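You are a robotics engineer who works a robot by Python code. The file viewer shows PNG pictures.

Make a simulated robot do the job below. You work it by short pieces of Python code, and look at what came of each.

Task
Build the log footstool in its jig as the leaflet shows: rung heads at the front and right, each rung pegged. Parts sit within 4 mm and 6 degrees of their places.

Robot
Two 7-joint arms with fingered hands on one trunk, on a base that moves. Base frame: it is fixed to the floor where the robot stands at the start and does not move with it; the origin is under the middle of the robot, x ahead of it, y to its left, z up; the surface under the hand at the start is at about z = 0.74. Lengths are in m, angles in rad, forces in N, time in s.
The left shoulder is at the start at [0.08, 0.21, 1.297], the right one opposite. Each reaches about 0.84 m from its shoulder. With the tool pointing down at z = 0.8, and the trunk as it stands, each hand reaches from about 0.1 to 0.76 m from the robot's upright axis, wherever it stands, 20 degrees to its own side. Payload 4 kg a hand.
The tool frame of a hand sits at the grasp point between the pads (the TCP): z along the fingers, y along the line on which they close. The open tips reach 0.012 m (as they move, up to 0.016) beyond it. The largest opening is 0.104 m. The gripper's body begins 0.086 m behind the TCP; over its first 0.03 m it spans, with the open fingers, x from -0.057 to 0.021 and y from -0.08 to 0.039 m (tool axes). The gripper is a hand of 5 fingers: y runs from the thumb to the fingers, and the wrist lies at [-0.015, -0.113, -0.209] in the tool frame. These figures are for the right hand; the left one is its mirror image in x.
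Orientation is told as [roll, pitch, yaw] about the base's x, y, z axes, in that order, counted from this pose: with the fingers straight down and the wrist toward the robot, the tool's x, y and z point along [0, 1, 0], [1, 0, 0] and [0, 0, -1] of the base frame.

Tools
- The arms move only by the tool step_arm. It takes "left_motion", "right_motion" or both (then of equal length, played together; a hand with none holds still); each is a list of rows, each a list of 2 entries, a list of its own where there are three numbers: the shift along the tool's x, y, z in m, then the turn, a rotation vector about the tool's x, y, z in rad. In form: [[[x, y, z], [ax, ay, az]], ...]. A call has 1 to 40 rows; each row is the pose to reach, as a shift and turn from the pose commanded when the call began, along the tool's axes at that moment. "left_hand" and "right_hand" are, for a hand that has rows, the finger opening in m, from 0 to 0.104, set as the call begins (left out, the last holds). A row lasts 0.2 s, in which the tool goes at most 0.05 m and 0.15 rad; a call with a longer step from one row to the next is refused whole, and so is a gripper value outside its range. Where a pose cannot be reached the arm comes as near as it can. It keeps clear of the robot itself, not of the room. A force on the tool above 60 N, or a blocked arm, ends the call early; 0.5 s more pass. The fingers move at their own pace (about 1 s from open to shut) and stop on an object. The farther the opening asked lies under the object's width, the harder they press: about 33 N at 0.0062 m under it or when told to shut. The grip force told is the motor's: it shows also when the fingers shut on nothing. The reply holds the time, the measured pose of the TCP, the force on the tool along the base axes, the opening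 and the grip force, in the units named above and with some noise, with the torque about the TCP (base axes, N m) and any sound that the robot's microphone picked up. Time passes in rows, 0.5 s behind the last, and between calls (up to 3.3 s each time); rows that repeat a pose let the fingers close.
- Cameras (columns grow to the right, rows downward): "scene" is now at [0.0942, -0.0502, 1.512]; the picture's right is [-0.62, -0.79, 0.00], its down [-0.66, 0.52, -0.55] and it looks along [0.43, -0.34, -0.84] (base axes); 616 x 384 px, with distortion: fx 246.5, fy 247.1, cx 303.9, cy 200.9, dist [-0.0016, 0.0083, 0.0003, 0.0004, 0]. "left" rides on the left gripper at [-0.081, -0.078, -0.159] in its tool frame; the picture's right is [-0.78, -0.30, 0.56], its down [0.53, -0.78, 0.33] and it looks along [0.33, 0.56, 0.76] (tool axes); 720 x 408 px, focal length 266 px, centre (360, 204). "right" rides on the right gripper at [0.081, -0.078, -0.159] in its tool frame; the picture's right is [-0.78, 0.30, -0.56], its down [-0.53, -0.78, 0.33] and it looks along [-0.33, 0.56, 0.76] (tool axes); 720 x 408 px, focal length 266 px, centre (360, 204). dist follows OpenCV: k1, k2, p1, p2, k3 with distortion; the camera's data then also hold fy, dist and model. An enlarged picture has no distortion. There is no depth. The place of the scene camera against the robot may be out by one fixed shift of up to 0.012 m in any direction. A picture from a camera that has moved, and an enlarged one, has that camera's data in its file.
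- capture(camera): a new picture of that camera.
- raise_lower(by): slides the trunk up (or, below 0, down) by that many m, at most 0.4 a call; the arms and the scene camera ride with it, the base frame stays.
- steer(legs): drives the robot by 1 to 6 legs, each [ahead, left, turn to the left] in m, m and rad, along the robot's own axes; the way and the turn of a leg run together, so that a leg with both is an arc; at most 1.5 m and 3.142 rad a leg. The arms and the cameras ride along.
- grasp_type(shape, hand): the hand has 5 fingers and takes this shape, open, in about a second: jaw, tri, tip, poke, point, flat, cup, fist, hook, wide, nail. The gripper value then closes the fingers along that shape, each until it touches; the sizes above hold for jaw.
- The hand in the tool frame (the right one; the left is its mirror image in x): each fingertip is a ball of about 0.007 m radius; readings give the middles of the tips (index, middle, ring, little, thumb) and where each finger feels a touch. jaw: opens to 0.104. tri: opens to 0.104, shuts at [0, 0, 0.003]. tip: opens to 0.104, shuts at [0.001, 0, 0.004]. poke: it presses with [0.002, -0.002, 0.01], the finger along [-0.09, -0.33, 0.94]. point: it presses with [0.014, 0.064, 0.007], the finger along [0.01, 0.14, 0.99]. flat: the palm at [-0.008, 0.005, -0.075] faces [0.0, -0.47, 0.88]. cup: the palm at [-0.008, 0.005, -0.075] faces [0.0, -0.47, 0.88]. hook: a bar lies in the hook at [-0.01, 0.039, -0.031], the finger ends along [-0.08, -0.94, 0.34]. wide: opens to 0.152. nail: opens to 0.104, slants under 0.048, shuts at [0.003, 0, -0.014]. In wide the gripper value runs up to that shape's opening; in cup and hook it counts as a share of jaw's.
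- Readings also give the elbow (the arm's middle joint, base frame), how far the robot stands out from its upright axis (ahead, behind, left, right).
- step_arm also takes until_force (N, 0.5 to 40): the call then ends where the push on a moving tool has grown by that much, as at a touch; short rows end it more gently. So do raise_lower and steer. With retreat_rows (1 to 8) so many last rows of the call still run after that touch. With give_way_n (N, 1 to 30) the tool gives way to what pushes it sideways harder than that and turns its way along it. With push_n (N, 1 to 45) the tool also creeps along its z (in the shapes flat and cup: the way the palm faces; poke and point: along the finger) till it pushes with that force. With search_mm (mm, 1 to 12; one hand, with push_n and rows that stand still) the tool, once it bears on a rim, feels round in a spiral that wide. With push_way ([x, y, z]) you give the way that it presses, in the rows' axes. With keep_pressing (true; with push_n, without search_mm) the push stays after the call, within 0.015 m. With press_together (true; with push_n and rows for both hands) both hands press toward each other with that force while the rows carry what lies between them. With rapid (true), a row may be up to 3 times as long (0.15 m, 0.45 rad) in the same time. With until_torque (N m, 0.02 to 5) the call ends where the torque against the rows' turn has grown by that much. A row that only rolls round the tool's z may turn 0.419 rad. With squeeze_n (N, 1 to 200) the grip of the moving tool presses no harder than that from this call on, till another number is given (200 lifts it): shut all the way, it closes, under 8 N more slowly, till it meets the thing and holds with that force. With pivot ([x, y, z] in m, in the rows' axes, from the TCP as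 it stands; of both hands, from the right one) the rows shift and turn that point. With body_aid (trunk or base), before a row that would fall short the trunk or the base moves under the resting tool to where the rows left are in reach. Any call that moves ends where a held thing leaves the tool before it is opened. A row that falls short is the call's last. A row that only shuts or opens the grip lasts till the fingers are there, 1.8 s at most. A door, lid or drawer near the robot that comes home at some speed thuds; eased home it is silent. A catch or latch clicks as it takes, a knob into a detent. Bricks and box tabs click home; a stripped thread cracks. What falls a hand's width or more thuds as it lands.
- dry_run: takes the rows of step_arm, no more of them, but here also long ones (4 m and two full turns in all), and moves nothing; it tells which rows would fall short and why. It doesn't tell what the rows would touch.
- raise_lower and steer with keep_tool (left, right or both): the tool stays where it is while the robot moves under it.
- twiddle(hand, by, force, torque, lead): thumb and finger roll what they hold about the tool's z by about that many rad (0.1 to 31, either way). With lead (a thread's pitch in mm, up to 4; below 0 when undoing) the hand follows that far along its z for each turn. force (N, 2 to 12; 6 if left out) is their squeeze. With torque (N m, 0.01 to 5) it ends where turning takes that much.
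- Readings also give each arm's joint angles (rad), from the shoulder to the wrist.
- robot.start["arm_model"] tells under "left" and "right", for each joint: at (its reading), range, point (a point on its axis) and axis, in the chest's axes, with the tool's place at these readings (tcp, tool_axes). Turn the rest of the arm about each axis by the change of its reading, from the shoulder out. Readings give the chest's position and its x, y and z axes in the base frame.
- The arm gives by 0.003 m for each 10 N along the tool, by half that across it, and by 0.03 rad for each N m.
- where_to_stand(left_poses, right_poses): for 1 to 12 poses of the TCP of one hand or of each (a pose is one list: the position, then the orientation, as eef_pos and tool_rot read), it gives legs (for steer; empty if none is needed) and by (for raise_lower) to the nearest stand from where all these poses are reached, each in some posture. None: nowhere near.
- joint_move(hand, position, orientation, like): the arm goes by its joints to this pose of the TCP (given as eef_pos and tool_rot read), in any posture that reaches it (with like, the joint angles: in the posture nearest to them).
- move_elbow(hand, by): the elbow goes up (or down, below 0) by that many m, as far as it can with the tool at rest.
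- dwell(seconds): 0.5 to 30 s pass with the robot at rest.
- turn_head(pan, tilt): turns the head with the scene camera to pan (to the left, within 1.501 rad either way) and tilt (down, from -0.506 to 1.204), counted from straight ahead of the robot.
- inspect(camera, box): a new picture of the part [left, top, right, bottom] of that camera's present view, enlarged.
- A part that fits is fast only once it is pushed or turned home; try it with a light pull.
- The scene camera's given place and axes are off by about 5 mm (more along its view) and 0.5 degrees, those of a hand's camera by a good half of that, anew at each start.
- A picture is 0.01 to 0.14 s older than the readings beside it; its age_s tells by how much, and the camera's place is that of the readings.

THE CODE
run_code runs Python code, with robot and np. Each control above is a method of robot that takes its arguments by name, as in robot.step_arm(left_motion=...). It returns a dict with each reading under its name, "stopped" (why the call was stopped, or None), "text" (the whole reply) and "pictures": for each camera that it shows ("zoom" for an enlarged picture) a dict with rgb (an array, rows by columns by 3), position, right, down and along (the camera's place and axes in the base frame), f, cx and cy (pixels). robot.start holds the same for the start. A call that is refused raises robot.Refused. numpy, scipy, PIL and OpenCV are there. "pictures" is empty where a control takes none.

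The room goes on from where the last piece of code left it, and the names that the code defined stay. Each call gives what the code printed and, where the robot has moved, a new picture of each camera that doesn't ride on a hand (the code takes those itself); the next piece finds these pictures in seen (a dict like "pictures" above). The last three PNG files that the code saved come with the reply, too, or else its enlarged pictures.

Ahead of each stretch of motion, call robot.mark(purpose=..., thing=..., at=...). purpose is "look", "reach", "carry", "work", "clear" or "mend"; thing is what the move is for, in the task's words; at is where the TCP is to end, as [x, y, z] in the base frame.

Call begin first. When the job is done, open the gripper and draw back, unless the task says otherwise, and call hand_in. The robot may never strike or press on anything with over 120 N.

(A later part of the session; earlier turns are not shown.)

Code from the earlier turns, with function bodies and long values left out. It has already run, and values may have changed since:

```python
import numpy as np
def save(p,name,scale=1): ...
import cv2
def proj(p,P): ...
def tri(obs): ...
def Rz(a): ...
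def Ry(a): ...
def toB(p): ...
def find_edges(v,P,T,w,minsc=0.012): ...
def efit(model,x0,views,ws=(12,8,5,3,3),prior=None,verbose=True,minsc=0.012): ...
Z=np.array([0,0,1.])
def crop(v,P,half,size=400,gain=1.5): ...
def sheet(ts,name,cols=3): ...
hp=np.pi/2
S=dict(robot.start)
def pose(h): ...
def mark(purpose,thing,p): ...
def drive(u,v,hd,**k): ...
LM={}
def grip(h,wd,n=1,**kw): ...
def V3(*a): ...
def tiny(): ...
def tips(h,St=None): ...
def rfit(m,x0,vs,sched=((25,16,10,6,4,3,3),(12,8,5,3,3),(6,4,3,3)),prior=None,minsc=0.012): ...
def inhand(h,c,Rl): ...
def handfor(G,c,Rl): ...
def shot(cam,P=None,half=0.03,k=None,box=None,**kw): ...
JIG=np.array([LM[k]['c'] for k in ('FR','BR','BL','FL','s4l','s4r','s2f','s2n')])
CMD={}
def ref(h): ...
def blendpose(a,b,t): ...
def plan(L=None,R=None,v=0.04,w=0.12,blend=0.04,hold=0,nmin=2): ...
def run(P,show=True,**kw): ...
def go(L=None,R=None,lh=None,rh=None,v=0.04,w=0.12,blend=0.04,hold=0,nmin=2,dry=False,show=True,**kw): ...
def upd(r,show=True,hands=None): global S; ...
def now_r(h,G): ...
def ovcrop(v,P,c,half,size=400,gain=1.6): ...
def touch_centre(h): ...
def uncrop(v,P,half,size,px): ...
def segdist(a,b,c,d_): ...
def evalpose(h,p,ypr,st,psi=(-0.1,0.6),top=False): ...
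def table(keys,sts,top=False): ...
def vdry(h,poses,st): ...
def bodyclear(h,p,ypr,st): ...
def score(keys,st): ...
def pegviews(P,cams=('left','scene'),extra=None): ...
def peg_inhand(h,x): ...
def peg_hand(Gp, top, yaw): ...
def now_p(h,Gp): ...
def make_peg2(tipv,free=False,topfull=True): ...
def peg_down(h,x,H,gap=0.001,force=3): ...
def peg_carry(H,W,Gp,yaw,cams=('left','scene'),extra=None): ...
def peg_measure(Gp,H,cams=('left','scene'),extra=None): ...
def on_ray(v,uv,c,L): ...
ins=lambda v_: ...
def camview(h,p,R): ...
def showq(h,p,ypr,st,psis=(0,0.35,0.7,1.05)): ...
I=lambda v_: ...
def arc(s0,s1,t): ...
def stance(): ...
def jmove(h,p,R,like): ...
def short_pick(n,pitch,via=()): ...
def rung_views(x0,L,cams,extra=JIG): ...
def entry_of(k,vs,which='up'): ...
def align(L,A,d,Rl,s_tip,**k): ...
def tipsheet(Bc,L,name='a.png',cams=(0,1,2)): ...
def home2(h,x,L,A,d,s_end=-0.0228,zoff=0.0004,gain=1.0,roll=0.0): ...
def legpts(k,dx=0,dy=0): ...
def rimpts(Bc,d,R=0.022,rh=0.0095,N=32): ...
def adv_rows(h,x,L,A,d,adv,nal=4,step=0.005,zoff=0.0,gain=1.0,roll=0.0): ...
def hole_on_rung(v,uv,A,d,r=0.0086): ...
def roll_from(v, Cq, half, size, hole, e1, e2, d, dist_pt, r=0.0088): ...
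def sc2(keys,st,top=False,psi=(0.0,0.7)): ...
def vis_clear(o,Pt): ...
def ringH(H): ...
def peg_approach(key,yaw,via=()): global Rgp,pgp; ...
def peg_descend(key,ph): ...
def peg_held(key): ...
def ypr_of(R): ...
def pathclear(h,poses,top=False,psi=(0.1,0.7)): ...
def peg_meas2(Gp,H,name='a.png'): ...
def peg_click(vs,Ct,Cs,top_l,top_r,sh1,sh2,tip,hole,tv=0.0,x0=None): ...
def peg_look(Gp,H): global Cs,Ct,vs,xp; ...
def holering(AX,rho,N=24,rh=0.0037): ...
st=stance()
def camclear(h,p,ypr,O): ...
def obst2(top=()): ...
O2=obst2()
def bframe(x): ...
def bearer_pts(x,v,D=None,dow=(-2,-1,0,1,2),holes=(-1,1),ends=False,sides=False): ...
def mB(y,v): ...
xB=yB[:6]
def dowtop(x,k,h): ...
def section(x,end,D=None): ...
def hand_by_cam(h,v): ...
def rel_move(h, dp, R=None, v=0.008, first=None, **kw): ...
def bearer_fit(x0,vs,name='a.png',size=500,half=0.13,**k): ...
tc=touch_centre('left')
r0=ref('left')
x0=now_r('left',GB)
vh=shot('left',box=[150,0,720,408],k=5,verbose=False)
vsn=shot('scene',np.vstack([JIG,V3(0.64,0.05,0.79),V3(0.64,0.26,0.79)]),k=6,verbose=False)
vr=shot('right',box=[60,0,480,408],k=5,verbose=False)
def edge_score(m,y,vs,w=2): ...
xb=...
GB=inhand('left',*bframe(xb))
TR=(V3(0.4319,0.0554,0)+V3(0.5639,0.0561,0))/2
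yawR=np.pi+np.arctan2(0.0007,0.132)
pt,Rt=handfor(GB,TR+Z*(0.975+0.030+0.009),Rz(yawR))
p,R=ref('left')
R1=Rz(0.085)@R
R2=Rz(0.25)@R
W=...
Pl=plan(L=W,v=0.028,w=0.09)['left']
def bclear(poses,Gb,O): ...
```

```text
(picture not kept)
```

```python
for z_ in (1.26,1.30,1.34,1.38):
    s_=(st[0],st[1],st[2],z_); print(z_,np.round(evalpose('left',pt,ypr_of(Rt),s_,psi=(0.1,0.7)),2))
PS=-0.12
kQ=[('pickA','right',(0.524,-0.246,0.786),(0.7,-0.05,0)),('plA','right',(0.497,0.2555,1.03),(0.7,-0.05,0)),
    ('s1','right',(0.519,-0.031,0.755),(hp,PS,0)),('s3','right',(0.533,-0.193,0.755),(hp,PS,0)),('s5','right',(0.569,-0.551,0.755),(hp+0.08,PS,0)),
    ('plF','right',(0.405,0.1555,1.02),(0,PS,0)),('plB','right',(0.543,0.1555,1.02),(0,PS,0)),
    ('s4','left',(0.6985,0.135,0.757),(0,0.12,0)),('s4pl','left',(0.589,0.172,1.02),(0,0.12,0))]
table(kQ,[(0.09,-0.12,0,1.25),(0.09,-0.12,0,1.30),(0.09,-0.05,0,1.28),(0.11,-0.2,0,1.25),(0.05,-0.15,0.3,1.28),(0.09,-0.05,-0.3,1.28)],top=True); tiny()
```

```text
1.26 [0.13 1.78 0.05 0.38]
1.3 [0.22 1.74 0.08 0.42]
1.34 [0.32 1.68 0.11 0.5 ]
1.38 [0.41 1.61 0.14 0.54]
                     (0.09, -0.12, 0, 1.25)     (0.09, -0.12, 0, 1.3)      (0.09, -0.05, 0, 1.28)     (0.11, -0.2, 0, 1.25)     (0.05, -0.15, 0.3, 1.28)  (0.09, -0.05, -0.3, 1.28) 
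pickA r             m0.88/0.88 q4 1.7 c0.314   m1.03/1.03 q4 1.5 c0.315   m0.83/0.83 q4 1.5 c0.284   m0.88/0.88 q4 1.7 c0.320   m0.95/0.95 q4 1.6 c0.314   m1.10/1.10 q4 1.3 c0.299 
plA r               m0.76/0.80 q4 0.7 c0.138   m0.85/0.89 q4 0.7 c0.157   m0.66/0.81 q4 1.1 c0.111             far              m0.79/0.83 q4 0.8 c0.141   m0.81/0.87 q4 0.8 c0.144 
s1 r                m1.02/1.19 q4 1.0 c0.151   m1.12/1.26 q4 0.8 c0.151   m0.97/1.13 q4 1.0 c0.151   m1.15/1.29 q4 0.9 c0.151   m1.09/1.21 q4 1.0 c0.151   m0.97/1.11 q4 0.7 c0.151 
s3 r                m0.74/0.99 q4 1.1 c0.305   m0.83/1.03 q4 0.9 c0.306   m0.67/0.96 q4 1.0 c0.269   m0.89/1.08 q4 1.2 c0.313   m0.79/0.83 q4 1.1 c0.303   m0.72/0.93 q4 0.6 c0.286 
s5 r                          far                        far                        far              m0.34/0.56 q4 0.4 c0.504             far                        far            
plF r               m0.25/0.32 q4 1.1 c0.138   m0.34/0.37 q4 1.1 c0.158   m0.22/0.27 q4 1.5 c0.123   m0.37/0.38 q4 0.6 c0.176   m0.27/0.38 q4 1.2 c0.143   m0.31/0.33 q4 1.3 c0.151 
plB r               m0.50/0.58 q4 0.9 c0.120   m0.58/0.64 q4 0.8 c0.138   m0.46/0.57 q4 1.2 c0.103   m0.67/0.67 q4 0.2 c0.165   m0.51/0.59 q4 0.9 c0.125   m0.58/0.63 q4 0.9 c0.128 
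s4 l               m1.11/1.21 q4 0.9 c-0.014   m1.28/1.33 q4 0.7 c0.008   m1.18/1.25 q4 0.8 c0.002  m1.10/1.12 q4 0.9 c-0.051             far             m1.08/1.08 q4 1.1 c-0.003 
s4pl l              m0.23/0.70 q4 1.8 c0.022   m0.37/0.70 q4 1.8 c0.054   m0.27/0.73 q4 1.8 c0.038  m0.26/0.56 q4 1.7 c-0.007   m0.49/0.82 q4 1.3 c0.096   m0.22/0.39 q4 2.0 c0.026
at 345 s; pictures: t.png
```

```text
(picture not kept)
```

```python
mark('carry','bearer',pt-Z*0.04)
upd(robot.raise_lower(by=0.045),True,['left']); CMD['left']=CMD['right']=None
p,R=ref('left'); R1=Rz(0.085)@R; R2=Rz(0.25)@R
W=[(p+V3(0.027,0,0.022),R1,0.02),(V3(0.685,0.15,0.985),R2,0.03),(V3(0.665,0.135,1.045),Rz(0.5)@R,0.03),(V3(0.512,0.064,1.045),Rt,0.015),(pt+Z*0.004,Rt)]
Pl=plan(L=W,v=0.028,w=0.09)['left']; bc=bclear(Pl,GB,O2); print(np.array(bc)); r=go(L=W+[(pt-Z*0.04,Rt)],dry=True)
if 'every row is in reach' in r['text']:
    run({'left':Pl}); print(S['left_joint angles'])
    x0=now_r('left',GB); print(x0)
    def bviews(c):
        return [shot('left',box=[150,0,720,408],k=4,verbose=False),shot('scene',np.vstack([JIG,c+V3(0.12,0,0.02),c-V3(0.12,0,-0.02)]),k=6,verbose=False),shot('right',box=[0,0,480,408],k=5,verbose=False)]
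    vs=bviews(x0[:3]); print([len(v['M']['obs']) for v in vs]); sheet([ovcrop(v,bearer_pts(x0,v)[0],x0[:3],0.13,500,1.8) for v in vs],'a.png')
```

```text
t=346.3  {'left_touch': [[-0.0021, 0.0048, 0.0047], None, None, None, [-0.0021, -0.0049, 0.0024]]}
   l [0.6465 0.1565 0.8443] ypr [-1.098 -0.046 -0.568] F [ 0.7 -0.6 -1.1] M [ 0.03 -0.   -0.01] w 0.0032 g 12.1 elb [0.43 0.44 1.08]
[0.03  0.037 0.04  0.037 0.044 0.054 0.058 0.055 0.05  0.046 0.044 0.046 0.053 0.058 0.049 0.042 0.035 0.03  0.027 0.025 0.023 0.023 0.019 0.011 0.008]
dry 20 rows: every row is in reach
left 
t=352.5  {'left_touch': [[-0.0027, 0.0032, 0.0039], None, None, None, [-0.0038, -0.0041, 0.004]]}
   l [0.4968 0.0609 1.0323] ypr [ 0.549 -0.025 -0.574] F [-0.7 -0.4 -0.6] M [ 0.02  0.02 -0.01] w 0.0032 g 11.8 elb [0.36 0.37 1.04]
     off target (mm) [0.5 1.7 1.3]
[-0.284, 0.543, -0.915, 1.758, -0.442, -1.895, 2.002]
[ 0.4985  0.0575  1.0193  3.1386  0.0032 -0.0005]
[4, 3, 6]
at 353 s; pictures: scene, a.png
```

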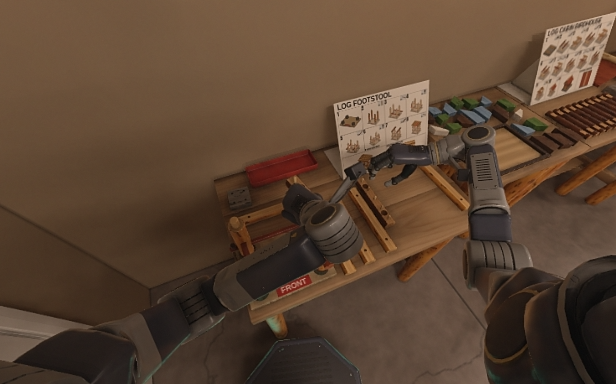

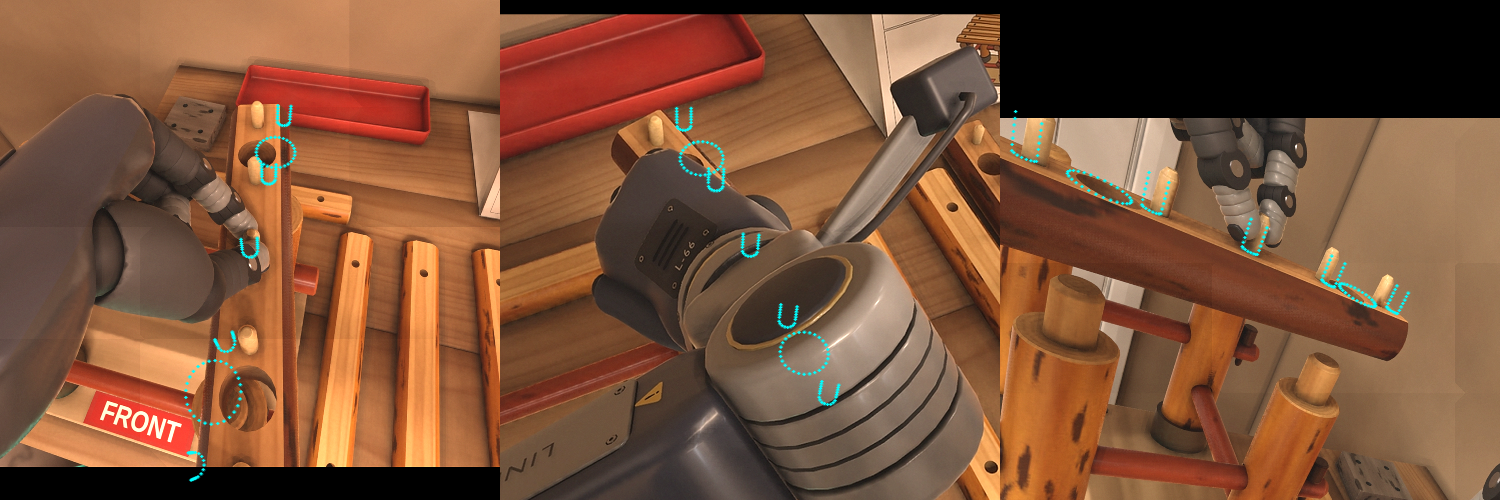

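```python
def bearer_fit(x0,vs,name='a.png',size=500,half=0.13,dys=(0,),**k):
    m=lambda y,v: bearer_pts(y,v,**k); best=None
    for dy in dys:
        x1=x0.copy(); x1[3]+=dy
        y=efit(m,x1,vs,ws=(20,14,8,5,3,3),prior=[.003,.003,.003,.03,.03,.05],verbose=False); ns=[]
        for v in vs:
            P_,T_=m(y,v); e_,n_,ok=find_edges(v,P_,T_,3); ns.append(int((ok&(np.abs(((proj(v,P_)-e_)*n_).sum(1))<0.8)).sum()))
        if best is None or sum(ns)>sum(best[1]): best=(y,ns)
    y=best[0]; print('bearer',y,best[1])
    if name: sheet([ovcrop(v,m(y,v)[0],y[:3],half,size,1.9) for v in vs],name)
    return y
xb=bearer_fit(x0,[vs[0],vs[2]],size=700,dys=(0.16,0.18,0.2,0.22,0.24,0.26),dow=(-2,-1,1,2))
print(S['left_fingertips'])
```

```text
bearer [ 0.4985  0.0558  1.0183  3.3387 -0.0388  0.0273] [69, 61]
[[-0.0021, 0.0081, 0.0039], [0.0094, -0.0024, -0.0586], [0.0247, -0.0039, -0.0661], [0.0367, -0.0043, -0.0705], [-0.0021, -0.0092, 0.0036]]
at 353 s; pictures: a.png
```

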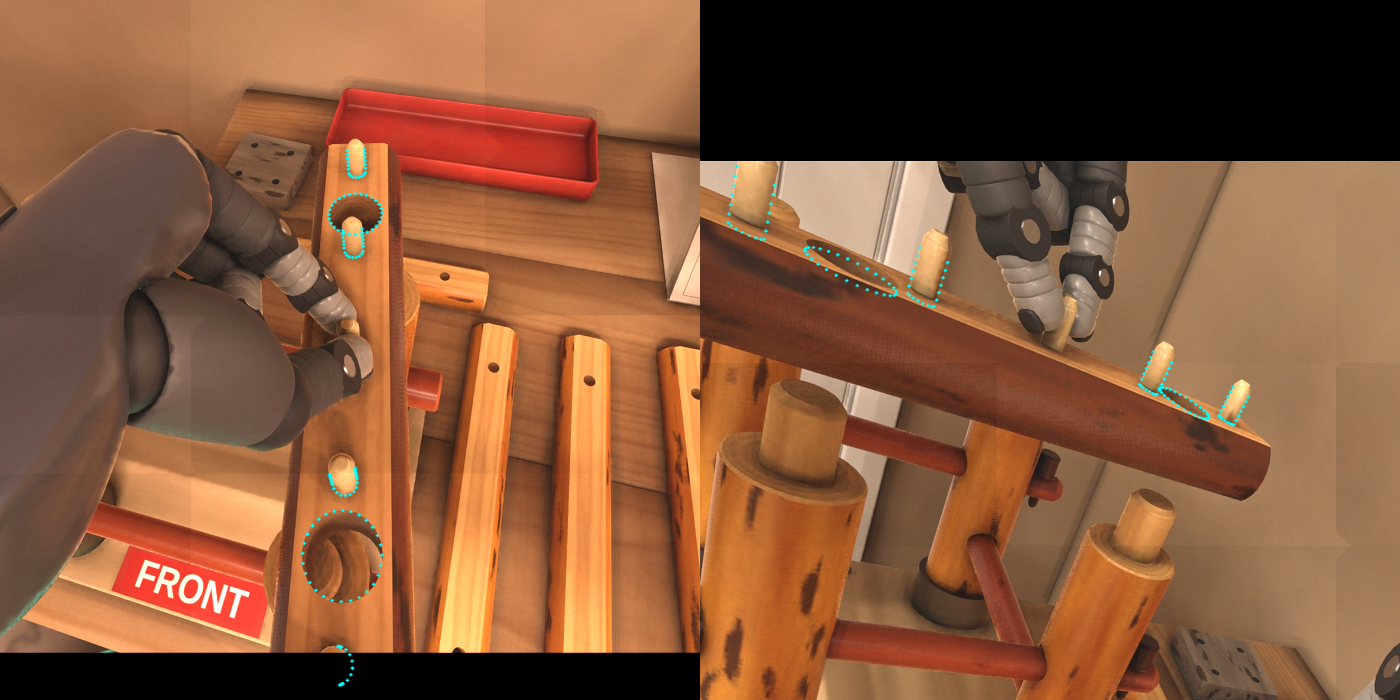

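```python
x1=xb.copy(); x1[4]=-0.05; x1[2]+=0.0005
xb=bearer_fit(x1,[vs[0],vs[2]],name='b.png',size=700,dys=(0,0.005,-0.005),dow=(-2,-1,1,2),sides=True)
def b_err(xb,T,yaw):
    c,Rm=bframe(xb); out=[]
    for k in (-1,1):
        hb=c+Rm[:,0]*k*0.066-Rm[:,2]*0.03; t=T+Rz(yaw)@V3(k*0.066,0,0); out.append(np.round((hb-t-Z*0.975)*1000,1))
    print('  hole bottoms minus tenon tops (mm)',out,'yaw err %.3f pitch %.3f roll %.3f'%(xb[3]-yaw,xb[4],xb[5])); return out
b_err(xb,TR,yawR)
def b_goto(h,xb,T,yaw,gap,dyaw=0.0,v=0.006,w=0.05,**kw):
    c,Rm=bframe(xb); D=Rz(yaw+dyaw)@Rm.T; r0=ref(h); p,R=pose(h); tgt=T+Z*(0.975+0.03+gap)
    pt=tgt+D@(p-c)+(r0[0]-p); return go(**{h[0].upper():[(pt,D@r0[1])]},v=v,w=w,nmin=3,**kw)
GB=inhand('left',*bframe(xb))
b_goto('left',xb,TR,yawR,0.005,dyaw=-0.015)
x0=now_r('left',GB); x0[3]%=2*np.pi; vs=[shot('left',box=[150,0,720,408],k=4,verbose=False),shot('right',box=[0,0,480,408],k=5,verbose=False)]
xb=bearer_fit(x0,vs,size=700,dys=(-0.02,0,0.02,0.04,0.06,0.08),dow=(-2,-1,1,2),sides=True); b_err(xb,TR,yawR); print(S['left_fingertips'])
```

```text
bearer [ 0.4984  0.0557  1.0195  3.3389 -0.0545  0.0361] [88, 113]
  hole bottoms minus tenon tops (mm) [array([-2.2, 11.1, 11. ]), array([  0.5, -14. ,  18.2])] yaw err 0.192 pitch -0.054 roll 0.036
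t=354.5  {'left_touch': [[-0.0028, 0.0025, 0.0049], None, None, None, [-0.0035, -0.0042, 0.0041]]}
   l [0.4963 0.0591 1.0231] ypr [ 0.346 -0.085 -0.561] F [-0.7 -1.6 -1. ] M [ 0.02 -0.01  0.  ] w 0.0032 g 11.5 elb [0.35 0.4  1.03]
     off target (mm) [-0.1 -0.8  0.9]
bearer [ 0.4975  0.0545  1.0093  3.1194  0.0003 -0.0041] [94, 93]
  hole bottoms minus tenon tops (mm) [array([-0.4, -3. ,  4.4]), array([-0.3,  0.7,  4.3])] yaw err -0.027 pitch 0.000 roll -0.004
[[-0.0021, 0.0081, 0.0039], [0.0094, -0.0024, -0.0586], [0.0247, -0.0039, -0.0661], [0.0367, -0.0043, -0.0705], [-0.0021, -0.0092, 0.0036]]
at 354 s; pictures: scene, b.png, a.png
```

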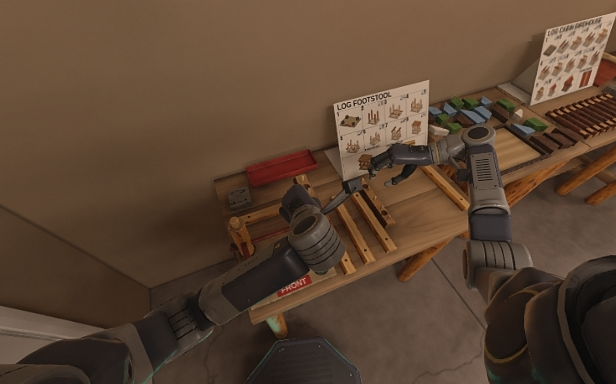

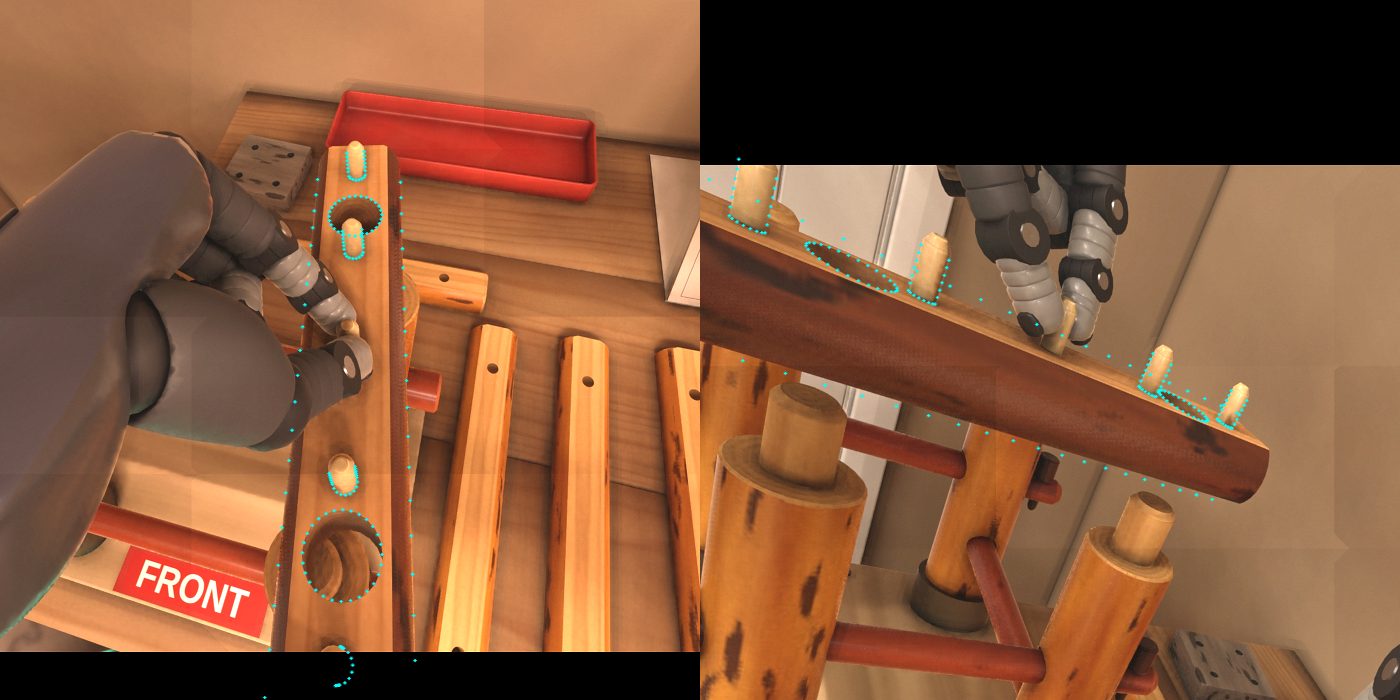

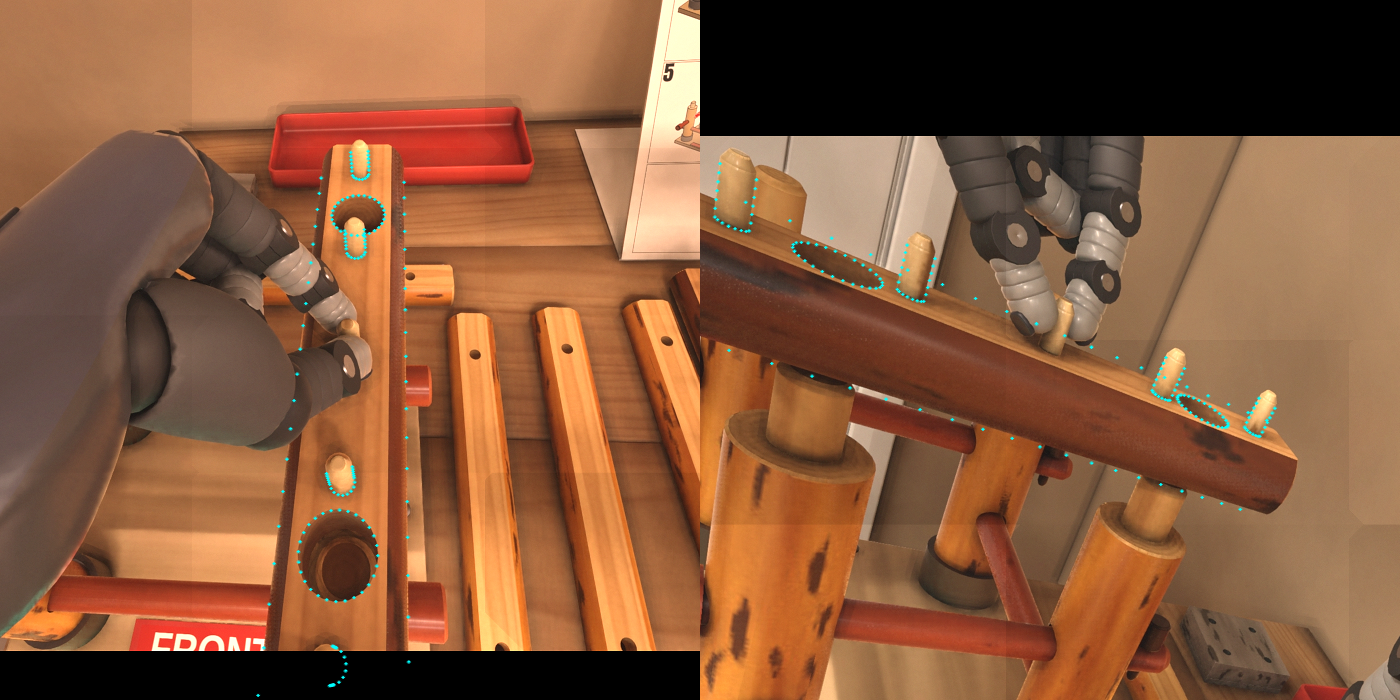

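```python
def b_down(h,xb,T,yaw,zend,force=4,ds0=(0.0005,0.0012,0.002),step=0.005,fine=0.010):
    c,Rm=bframe(xb); D=Rz(yaw)@Rm.T; r0=ref(h); p,R=pose(h); tgt=V3(T[0],T[1],c[2]); p1=tgt+D@(p-c)+(r0[0]-p); R1=D@r0[1]
    tot=c[2]-zend; ds=list(ds0)
    while ds[-1]<tot-1e-6: ds.append(min(tot,ds[-1]+(0.0028 if (ds[-1]<fine or ds[-1]>tot-0.005) else step)))
    ps=[]
    for i,s in enumerate(ds):
        b=blendpose(r0,(p1,R1),min(1,(i+1)/2)); ps.append((b[0]-Z*s,b[1]))
    return run({h:ps},until_force=force)
GB=inhand('left',*bframe(xb)); mark('carry','bearer',pose('left')[0]-Z*0.035)
r=b_down('left',xb,TR,yawR,0.9745-0.0015)
x0=now_r('left',GB); x0[3]%=2*np.pi; print(x0); vs=[shot('left',box=[150,0,720,408],k=4,verbose=False),shot('right',box=[0,0,480,408],k=5,verbose=False)]
xb=bearer_fit(x0,vs,size=700,dys=(-0.02,0,0.02),dow=(-2,-1,1,2)); b_err(xb,TR,yawR)
```

```text
t=357.1  {'left_touch': [[-0.0021, 0.0029, 0.0037], None, None, None, [-0.0033, -0.0039, 0.004]]}
   l [0.4951 0.0621 0.9885] ypr [ 0.371 -0.084 -0.562] F [ 1.5 -1.3  1.2] M [ 0.02 -0.01  0.  ] w 0.0032 g 11.6 elb [0.32 0.41 1.02]
     off target (mm) [-1.5  1.3  2.2]
[ 0.4965  0.0575  0.9747  3.1443 -0.0003 -0.0028]
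bearer [0.4972 0.0569 0.9759 3.1408 0.0022 0.0025] [88, 93]
  hole bottoms minus tenon tops (mm) [array([ -0.6,   0.6, -29. ]), array([ -0.7,   1.4, -29.3])] yaw err -0.006 pitch 0.002 roll 0.003
at 357 s; pictures: scene, a.png
```

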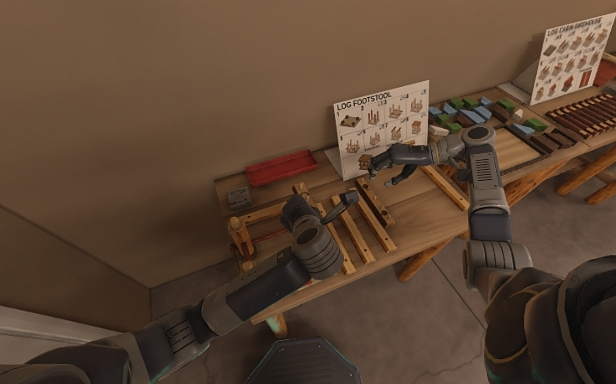

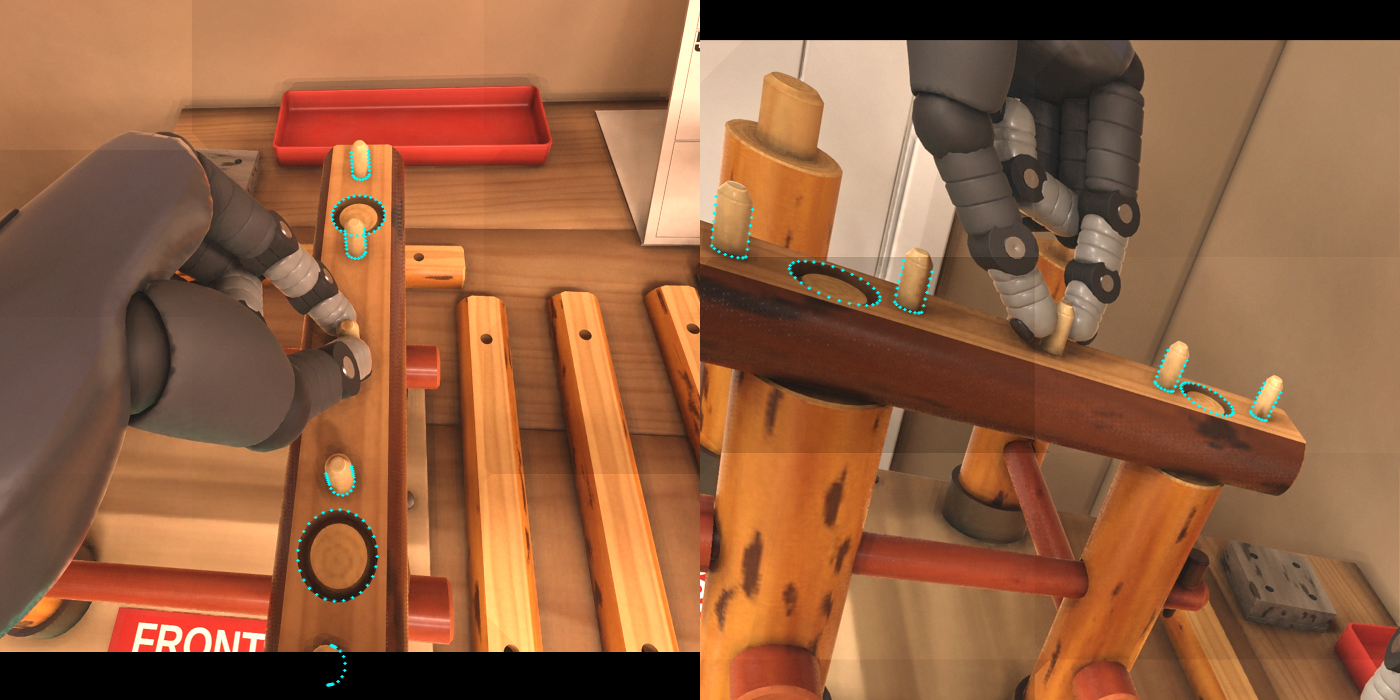

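```python
r0=ref('left'); mark('work','bearer',r0[0]-Z*0.002)
run({'left':[(r0[0]+V3(0.0006,-0.0008,-s),r0[1]) for s in (0.001,0.002,0.0028)]},until_force=5)
vs=[shot('left',box=[150,0,720,408],k=4,verbose=False),shot('right',box=[0,0,480,408],k=5,verbose=False)]
xb=bearer_fit(xb,vs,name=None,dys=(0,),dow=(-2,-1,1,2)); b_err(xb,TR,yawR)
sheet([crop(vs[1],V3(u_,0.0555,0.95),0.035,500,2.4) for u_ in (0.432,0.564)],'a.png')
```

```text
t=358.1  {'left_touch': [[-0.0029, 0.0025, 0.0044], None, None, None, [-0.0034, -0.0037, 0.0041]]}
   l [0.4959 0.0608 0.9888] ypr [ 0.371 -0.086 -0.566] F [-1.4  0.   5.9] M [-0.01 -0.04  0.02] w 0.0032 g 12.2 elb [0.33 0.41 1.02]
     off target (mm) [-0.6  0.2  4.2]
bearer [ 0.4979  0.0558  0.9759  3.1414  0.002  -0.0001] [71, 108]
  hole bottoms minus tenon tops (mm) [array([  0.1,  -0.3, -28.9]), array([  0.1,   0.4, -29.2])] yaw err -0.005 pitch 0.002 roll -0.000
at 358 s; pictures: scene, a.png
```

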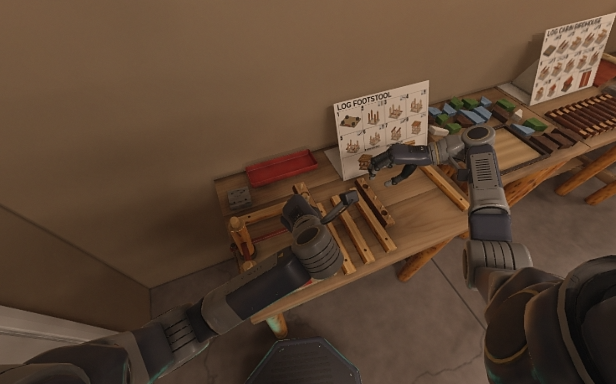

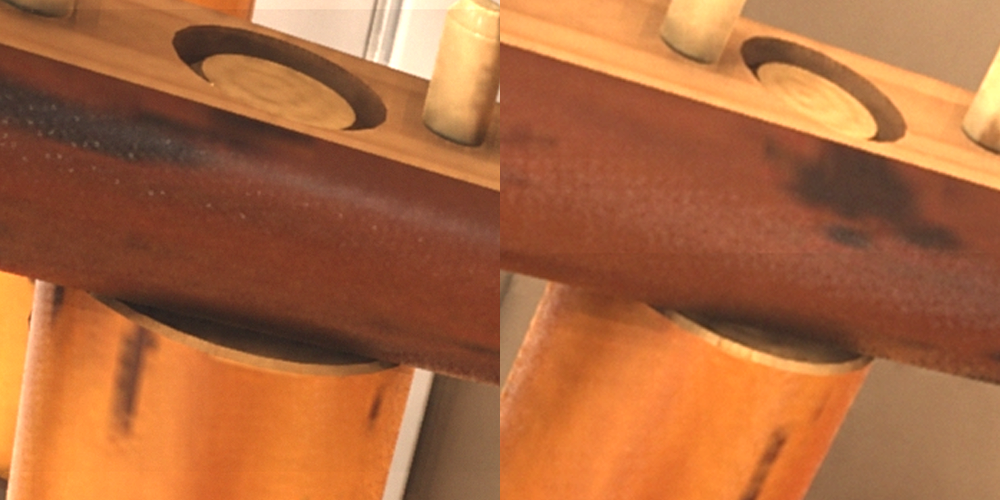

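```python
xBR=xb.copy(); r0=ref('left'); p,R=pose('left'); mark('clear','bearer',p+Z*0.06)
run({'left':[(r0[0]+Z*0.002,r0[1]),(r0[0]+Z*0.005,r0[1]),(r0[0]+Z*0.018,r0[1]),(r0[0]+V3(0,0.008,0.042),r0[1]),(r0[0]+V3(0,0.02,0.06),r0[1])]},left_hand=0.02)
vs=[shot('left',box=[150,0,720,408],k=4,verbose=False),shot('right',box=[0,0,480,408],k=5,verbose=False)]
xBR=bearer_fit(xb,vs,size=600,dys=(0,)); b_err(xBR,TR,yawR)
STQ=(0.09,-0.09,0.0,1.30); s0=stance()
for nm,pt_ in (('Ltcp',pose('left')[0]),('Lelb',toB(S['left_elbow'])),('Rtcp',pose('right')[0])):
    rel=Rz(-s0[2])@(pt_-V3(s0[0],s0[1],0)); print(nm,[np.round(arc(s0,STQ,t)[0]+Rz(arc(s0,STQ,t)[1])@rel,3).tolist() for t in (0,0.25,0.5,0.75,1)])
print([np.round(arc(s0,STQ,t)[0],3).tolist() for t in (0.25,0.5,0.75)])
```

```text
t=359.6  
   l [0.4956 0.0818 1.0433] ypr [ 0.372 -0.084 -0.557] F [-0.3  0.4 -0.5] M [-0.01  0.01 -0.01] w 0.0191 g 0.1 elb [0.34 0.4  1.03]
     off target (mm) [-0.9  1.2 -1.3]
bearer [ 0.4984  0.055   0.9761  3.1424  0.0011 -0.0002] [97, 128]
  hole bottoms minus tenon tops (mm) [array([  0.6,  -1. , -28.8]), array([  0.6,  -0.4, -28.9])] yaw err -0.005 pitch 0.001 roll -0.000
Ltcp [[0.496, 0.082, 1.043], [0.497, 0.027, 1.043], [0.501, -0.028, 1.043], [0.51, -0.082, 1.043], [0.523, -0.136, 1.043]]
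Lelb [[0.344, 0.397, 1.028], [0.322, 0.33, 1.028], [0.306, 0.262, 1.028], [0.295, 0.193, 1.028], [0.288, 0.123, 1.028]]
Rtcp [[0.528, -0.162, 0.984], [0.547, -0.214, 0.984], [0.569, -0.264, 0.984], [0.594, -0.313, 0.984], [0.623, -0.36, 0.984]]
[[0.083, 0.164, 0.0], [0.079, 0.079, 0.0], [0.082, -0.006, 0.0]]
at 360 s; pictures: scene, a.png
```

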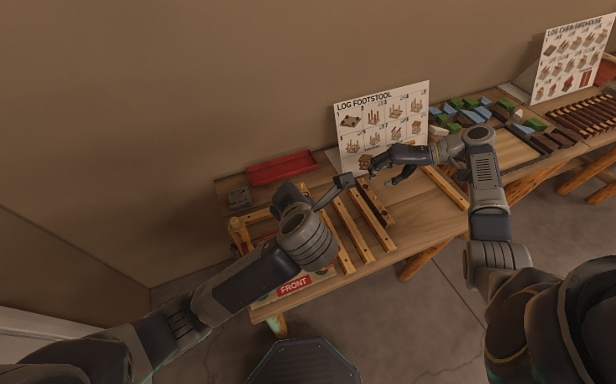

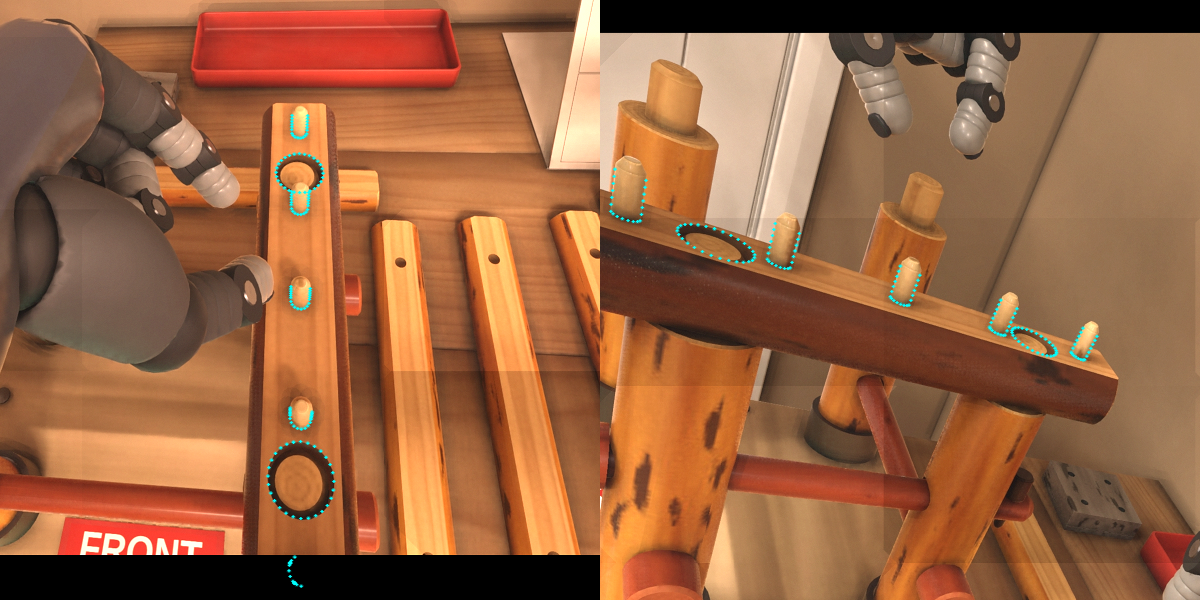

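```python
mark('reach','bearer',V3(0.623,-0.36,0.984)); drive(*STQ[:3]); CMD['left']=CMD['right']=None
print(S['left_joint angles'],S['right_joint angles'])
vsn=shot('scene',box=[120,60,560,330],k=6,verbose=False); vr=shot('right',box=[0,0,520,408],k=4,verbose=False); vl=shot('left',box=[150,0,720,408],k=4,verbose=False); print([len(v['M']['obs']) for v in (vsn,vr,vl)])
for c in ('left','right'): save(robot.capture(camera=c)['pictures'][c],c+'.png',1)
```

```text
t=362.4  
   l [ 0.5246 -0.1326  1.0429] ypr [ 0.66  -0.082 -0.558] F [ 0.1 -1.1 -0.5] M [ 0.04 -0.01  0.02] w 0.0191 g 0.0 elb [0.29 0.13 1.03]
   r [ 0.6249 -0.3558  0.9853] ypr [ 1.198 -0.45   0.15 ] F [0.5 0.5 1.1] M [ 0.    0.03 -0.01] w 0.0386 g 0.0 elb [ 0.31 -0.45  1.09]
stance [ 0.092  -0.0853  0.0015  1.3055]
[-0.131, 0.443, -0.983, 1.913, -0.473, -1.782, 1.768] [0.768, 0.834, -0.534, 0.855, 1.491, -1.709, -1.447]
[6, 9, 6]
at 362 s; pictures: scene, left.png, right.png
```

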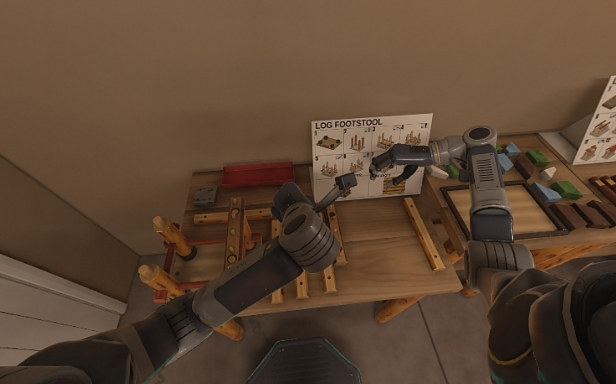

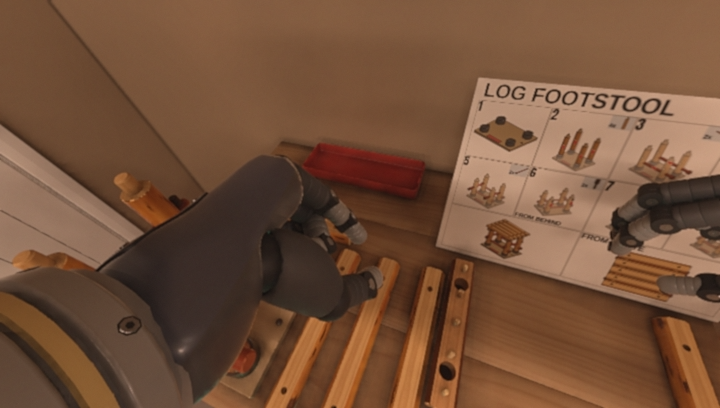

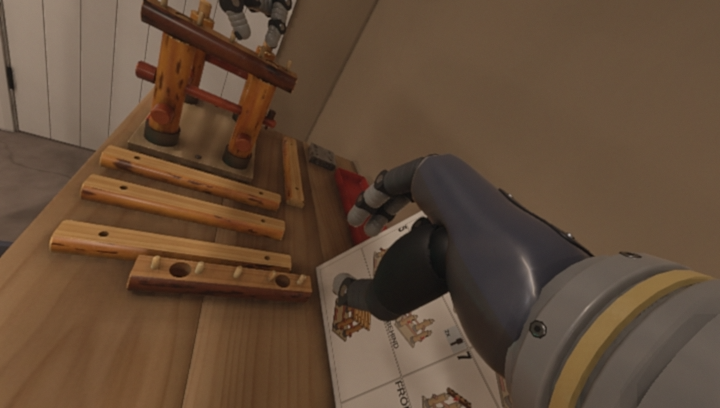

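```python
a=robot.inspect(camera='left',box=[460,195,560,275])['pictures']['zoom']; b=robot.inspect(camera='left',box=[590,230,710,320])['pictures']['zoom']
f=lambda p: np.clip(cv2.resize(p['rgb'],(640,500),interpolation=cv2.INTER_CUBIC)*1.7,0,255).astype(np.uint8)
sheet([f(a),f(b)],'b.png')
xA=bearer_fit(np.r_[0.524,-0.2462,0.7713,0.003,0,0],[vl,vr],name='a.png',size=600)
```

```text
bearer [ 0.5274 -0.2518  0.7761  0.0229  0.0802  0.0074] [23, 24]
at 362 s; pictures: b.png, a.png
```

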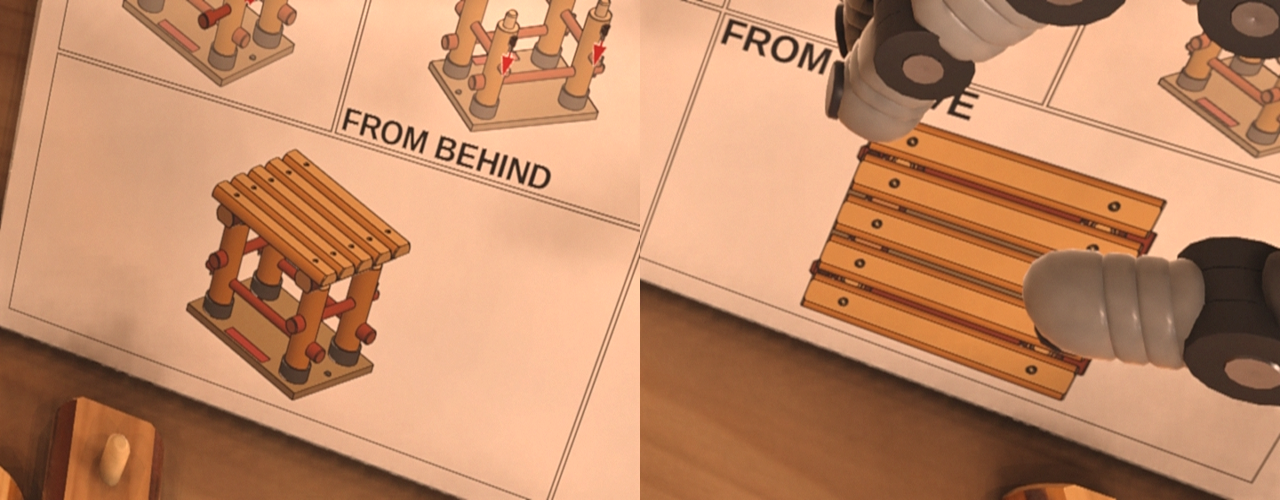

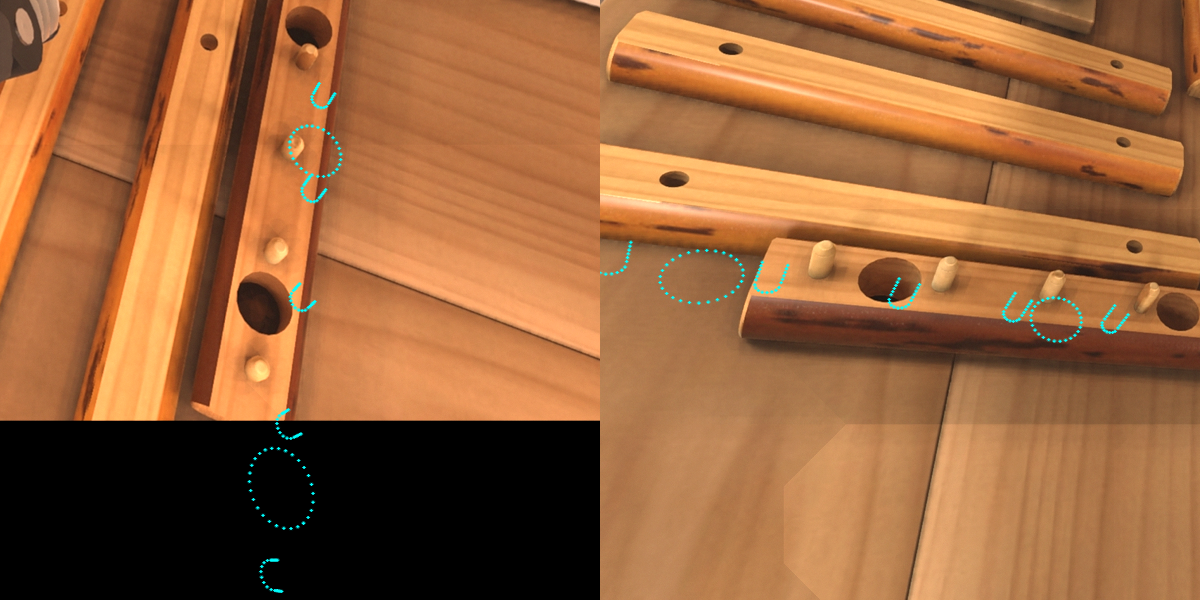

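```python
Cq=xA[:3]
hf=tri([(vl,*uncrop(vl,Cq,0.13,600,(308,25))),(vr,*uncrop(vr,Cq,0.13,600,(578,311)))]); hn=tri([(vl,*uncrop(vl,Cq,0.13,600,(264,303))),(vr,*uncrop(vr,Cq,0.13,600,(289,280)))]); print(hf,hn)
print([sorted(v['M']['obs'].keys()) if isinstance(v['M']['obs'],dict) else v['M']['obs'] for v in (vsn,vr,vl)][0] if False else '')
dd=hf[0]-hn[0]; x1=np.r_[(hf[0]+hn[0])/2,np.arctan2(dd[1],dd[0]),0,0]; x1[2]=0.7713
xA=bearer_fit(x1,[vl,vr],name='a.png',size=600)
print(LM['bAf'],LM['bAn'])
```

```text
(array([ 0.6545, -0.2384,  0.7711]), array([0.0007, 0.0007])) (array([ 0.5217, -0.2385,  0.7706]), array([0.0002, 0.0002]))

bearer [ 0.588  -0.2387  0.7713 -0.0025 -0.0013 -0.0004] [126, 120]
{'c': array([ 0.59  , -0.246 ,  0.7713]), 'r': [0.0118]} {'c': array([ 0.458 , -0.2464,  0.7712]), 'r': [0.0118]}
at 362 s; pictures: a.png
```

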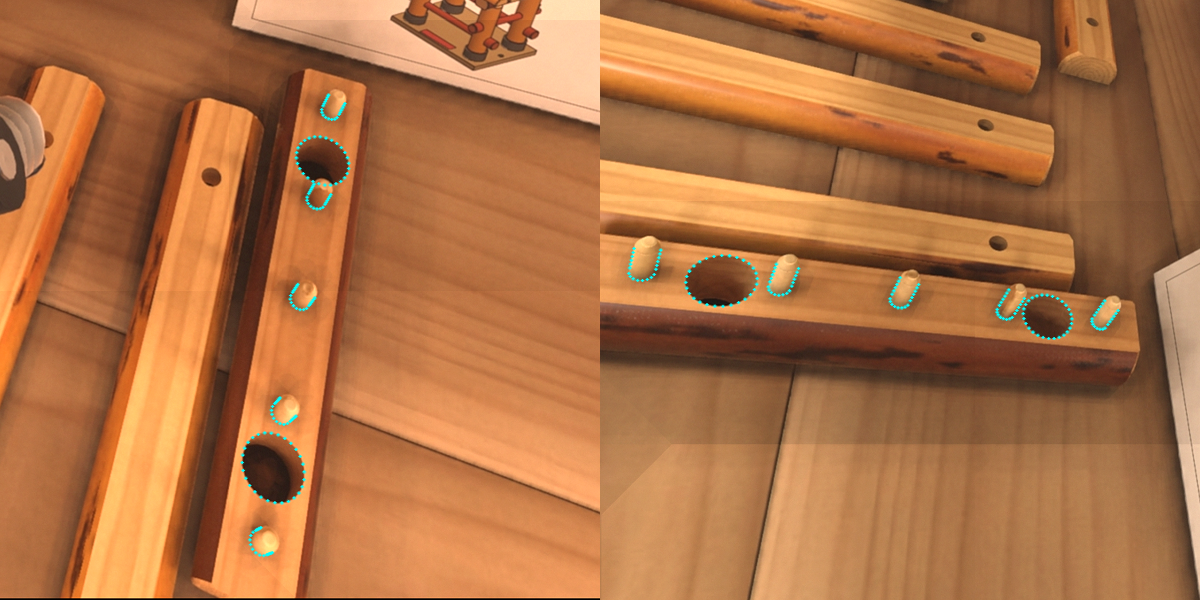

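```python
c,Rm=bframe(xA); LM['bAf']['c']=c+Rm[:,0]*0.066; LM['bAn']['c']=c-Rm[:,0]*0.066
SD=dict(L=0.252,R=0.019,zc=0.0155,th=0.020,hs=0.1,rh=0.0047)   # zc: centre of the round below the top face
def sl_section(x,end,D=None):
    D=D or SD; c,Rm=bframe(x); t=np.linspace(0,2*np.pi,60); y_=D['R']*np.cos(t); z_=np.clip(D['R']*np.sin(t)-D['zc'],-D['th'],0)
    return c+Rm[:,0]*end*D['L']/2+np.outer(y_,Rm[:,1])+np.outer(z_,Rm[:,2])
def sl_x(a,b):
    dd=LM[a]['c']-LM[b]['c']; return np.r_[(LM[a]['c']+LM[b]['c'])/2,np.arctan2(dd[1],dd[0]),0,0]
SL={'s1':sl_x('s1f','s1n'),'s2':sl_x('s2f','s2n'),'s3':sl_x('s3f','s3n'),'s4':sl_x('s4l','s4r'),'s5':sl_x('s5f','s5n')}; print(SL)
E4=SL['s4'][:3]+V3(0,-0.126,-0.01); v6=shot('right',np.vstack([E4,JIG]),k=6,verbose=False)
E3=SL['s2'][:3]+V3(-0.126,0,-0.01)
sheet([ovcrop(v6,sl_section(SL['s4'],-1),E4,0.03,600,2.0),ovcrop(vsn,sl_section(SL['s2'],-1),E3,0.03,600,2.0)],'a.png')
```

```text
{'s1': array([ 0.5189, -0.0314,  0.7612, -0.0257,  0.    ,  0.    ]), 's2': array([ 0.5253, -0.1077,  0.7612, -0.027 ,  0.    ,  0.    ]), 's3': array([ 0.5334, -0.1926,  0.7612,  0.0031,  0.    ,  0.    ]), 's4': array([0.6985, 0.1177, 0.7613, 1.5722, 0.    , 0.    ]), 's5': array([ 0.5691, -0.5508,  0.7612,  0.078 ,  0.    ,  0.    ])}
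at 362 s; pictures: a.png
```

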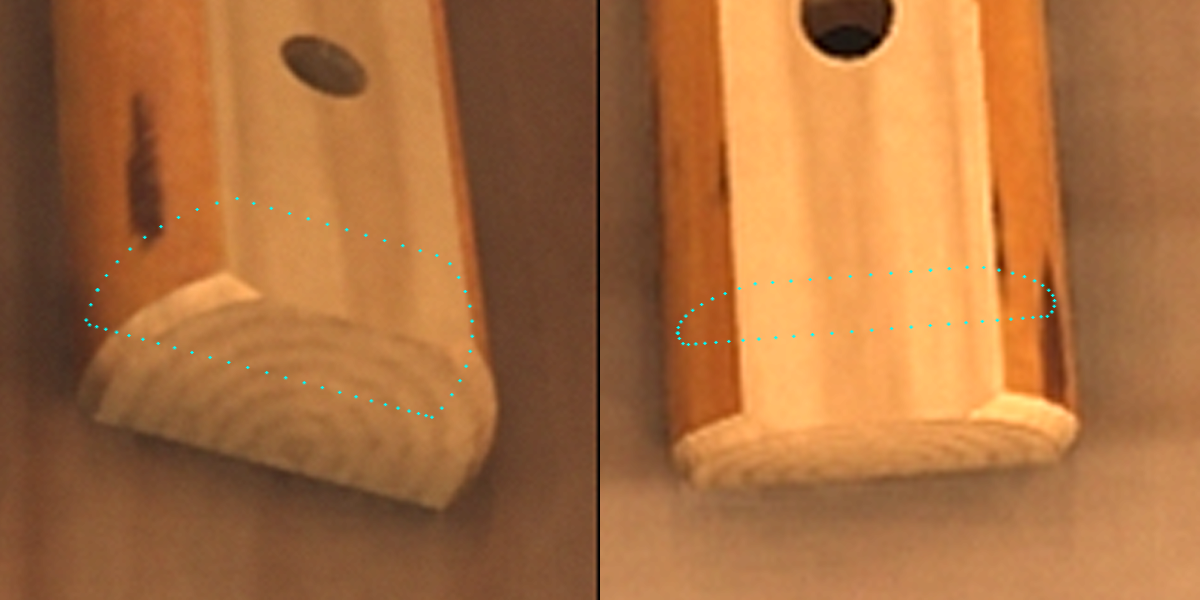

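```python
SD.update(L=0.276,R=0.0205,zc=0.016)
E4=SL['s4'][:3]+V3(0,-0.138,-0.01); E3=SL['s2'][:3]+V3(-0.138,0,-0.01)
sheet([ovcrop(v6,sl_section(SL['s4'],-1),E4,0.03,600,2.0),ovcrop(vsn,sl_section(SL['s2'],-1),E3,0.03,600,2.0)],'a.png')
# the right hand's fingers seen from the side by the left camera
pR,RR=pose('right'); v7=shot('left',box=[560,150,720,330],k=6,verbose=False); print(tips('right'),pR)
sheet([ovcrop(v7,tips('right'),pR,0.07,700,2.2)],'b.png')
```

```text
[[ 0.6248 -0.3294  0.9944]
 [ 0.6418 -0.3348  0.9923]
 [ 0.6452 -0.3944  1.0281]
 [ 0.6548 -0.4031  1.0322]
 [ 0.6163 -0.3759  0.9718]] [ 0.6249 -0.3558  0.9853]
at 362 s; pictures: a.png, b.png
```

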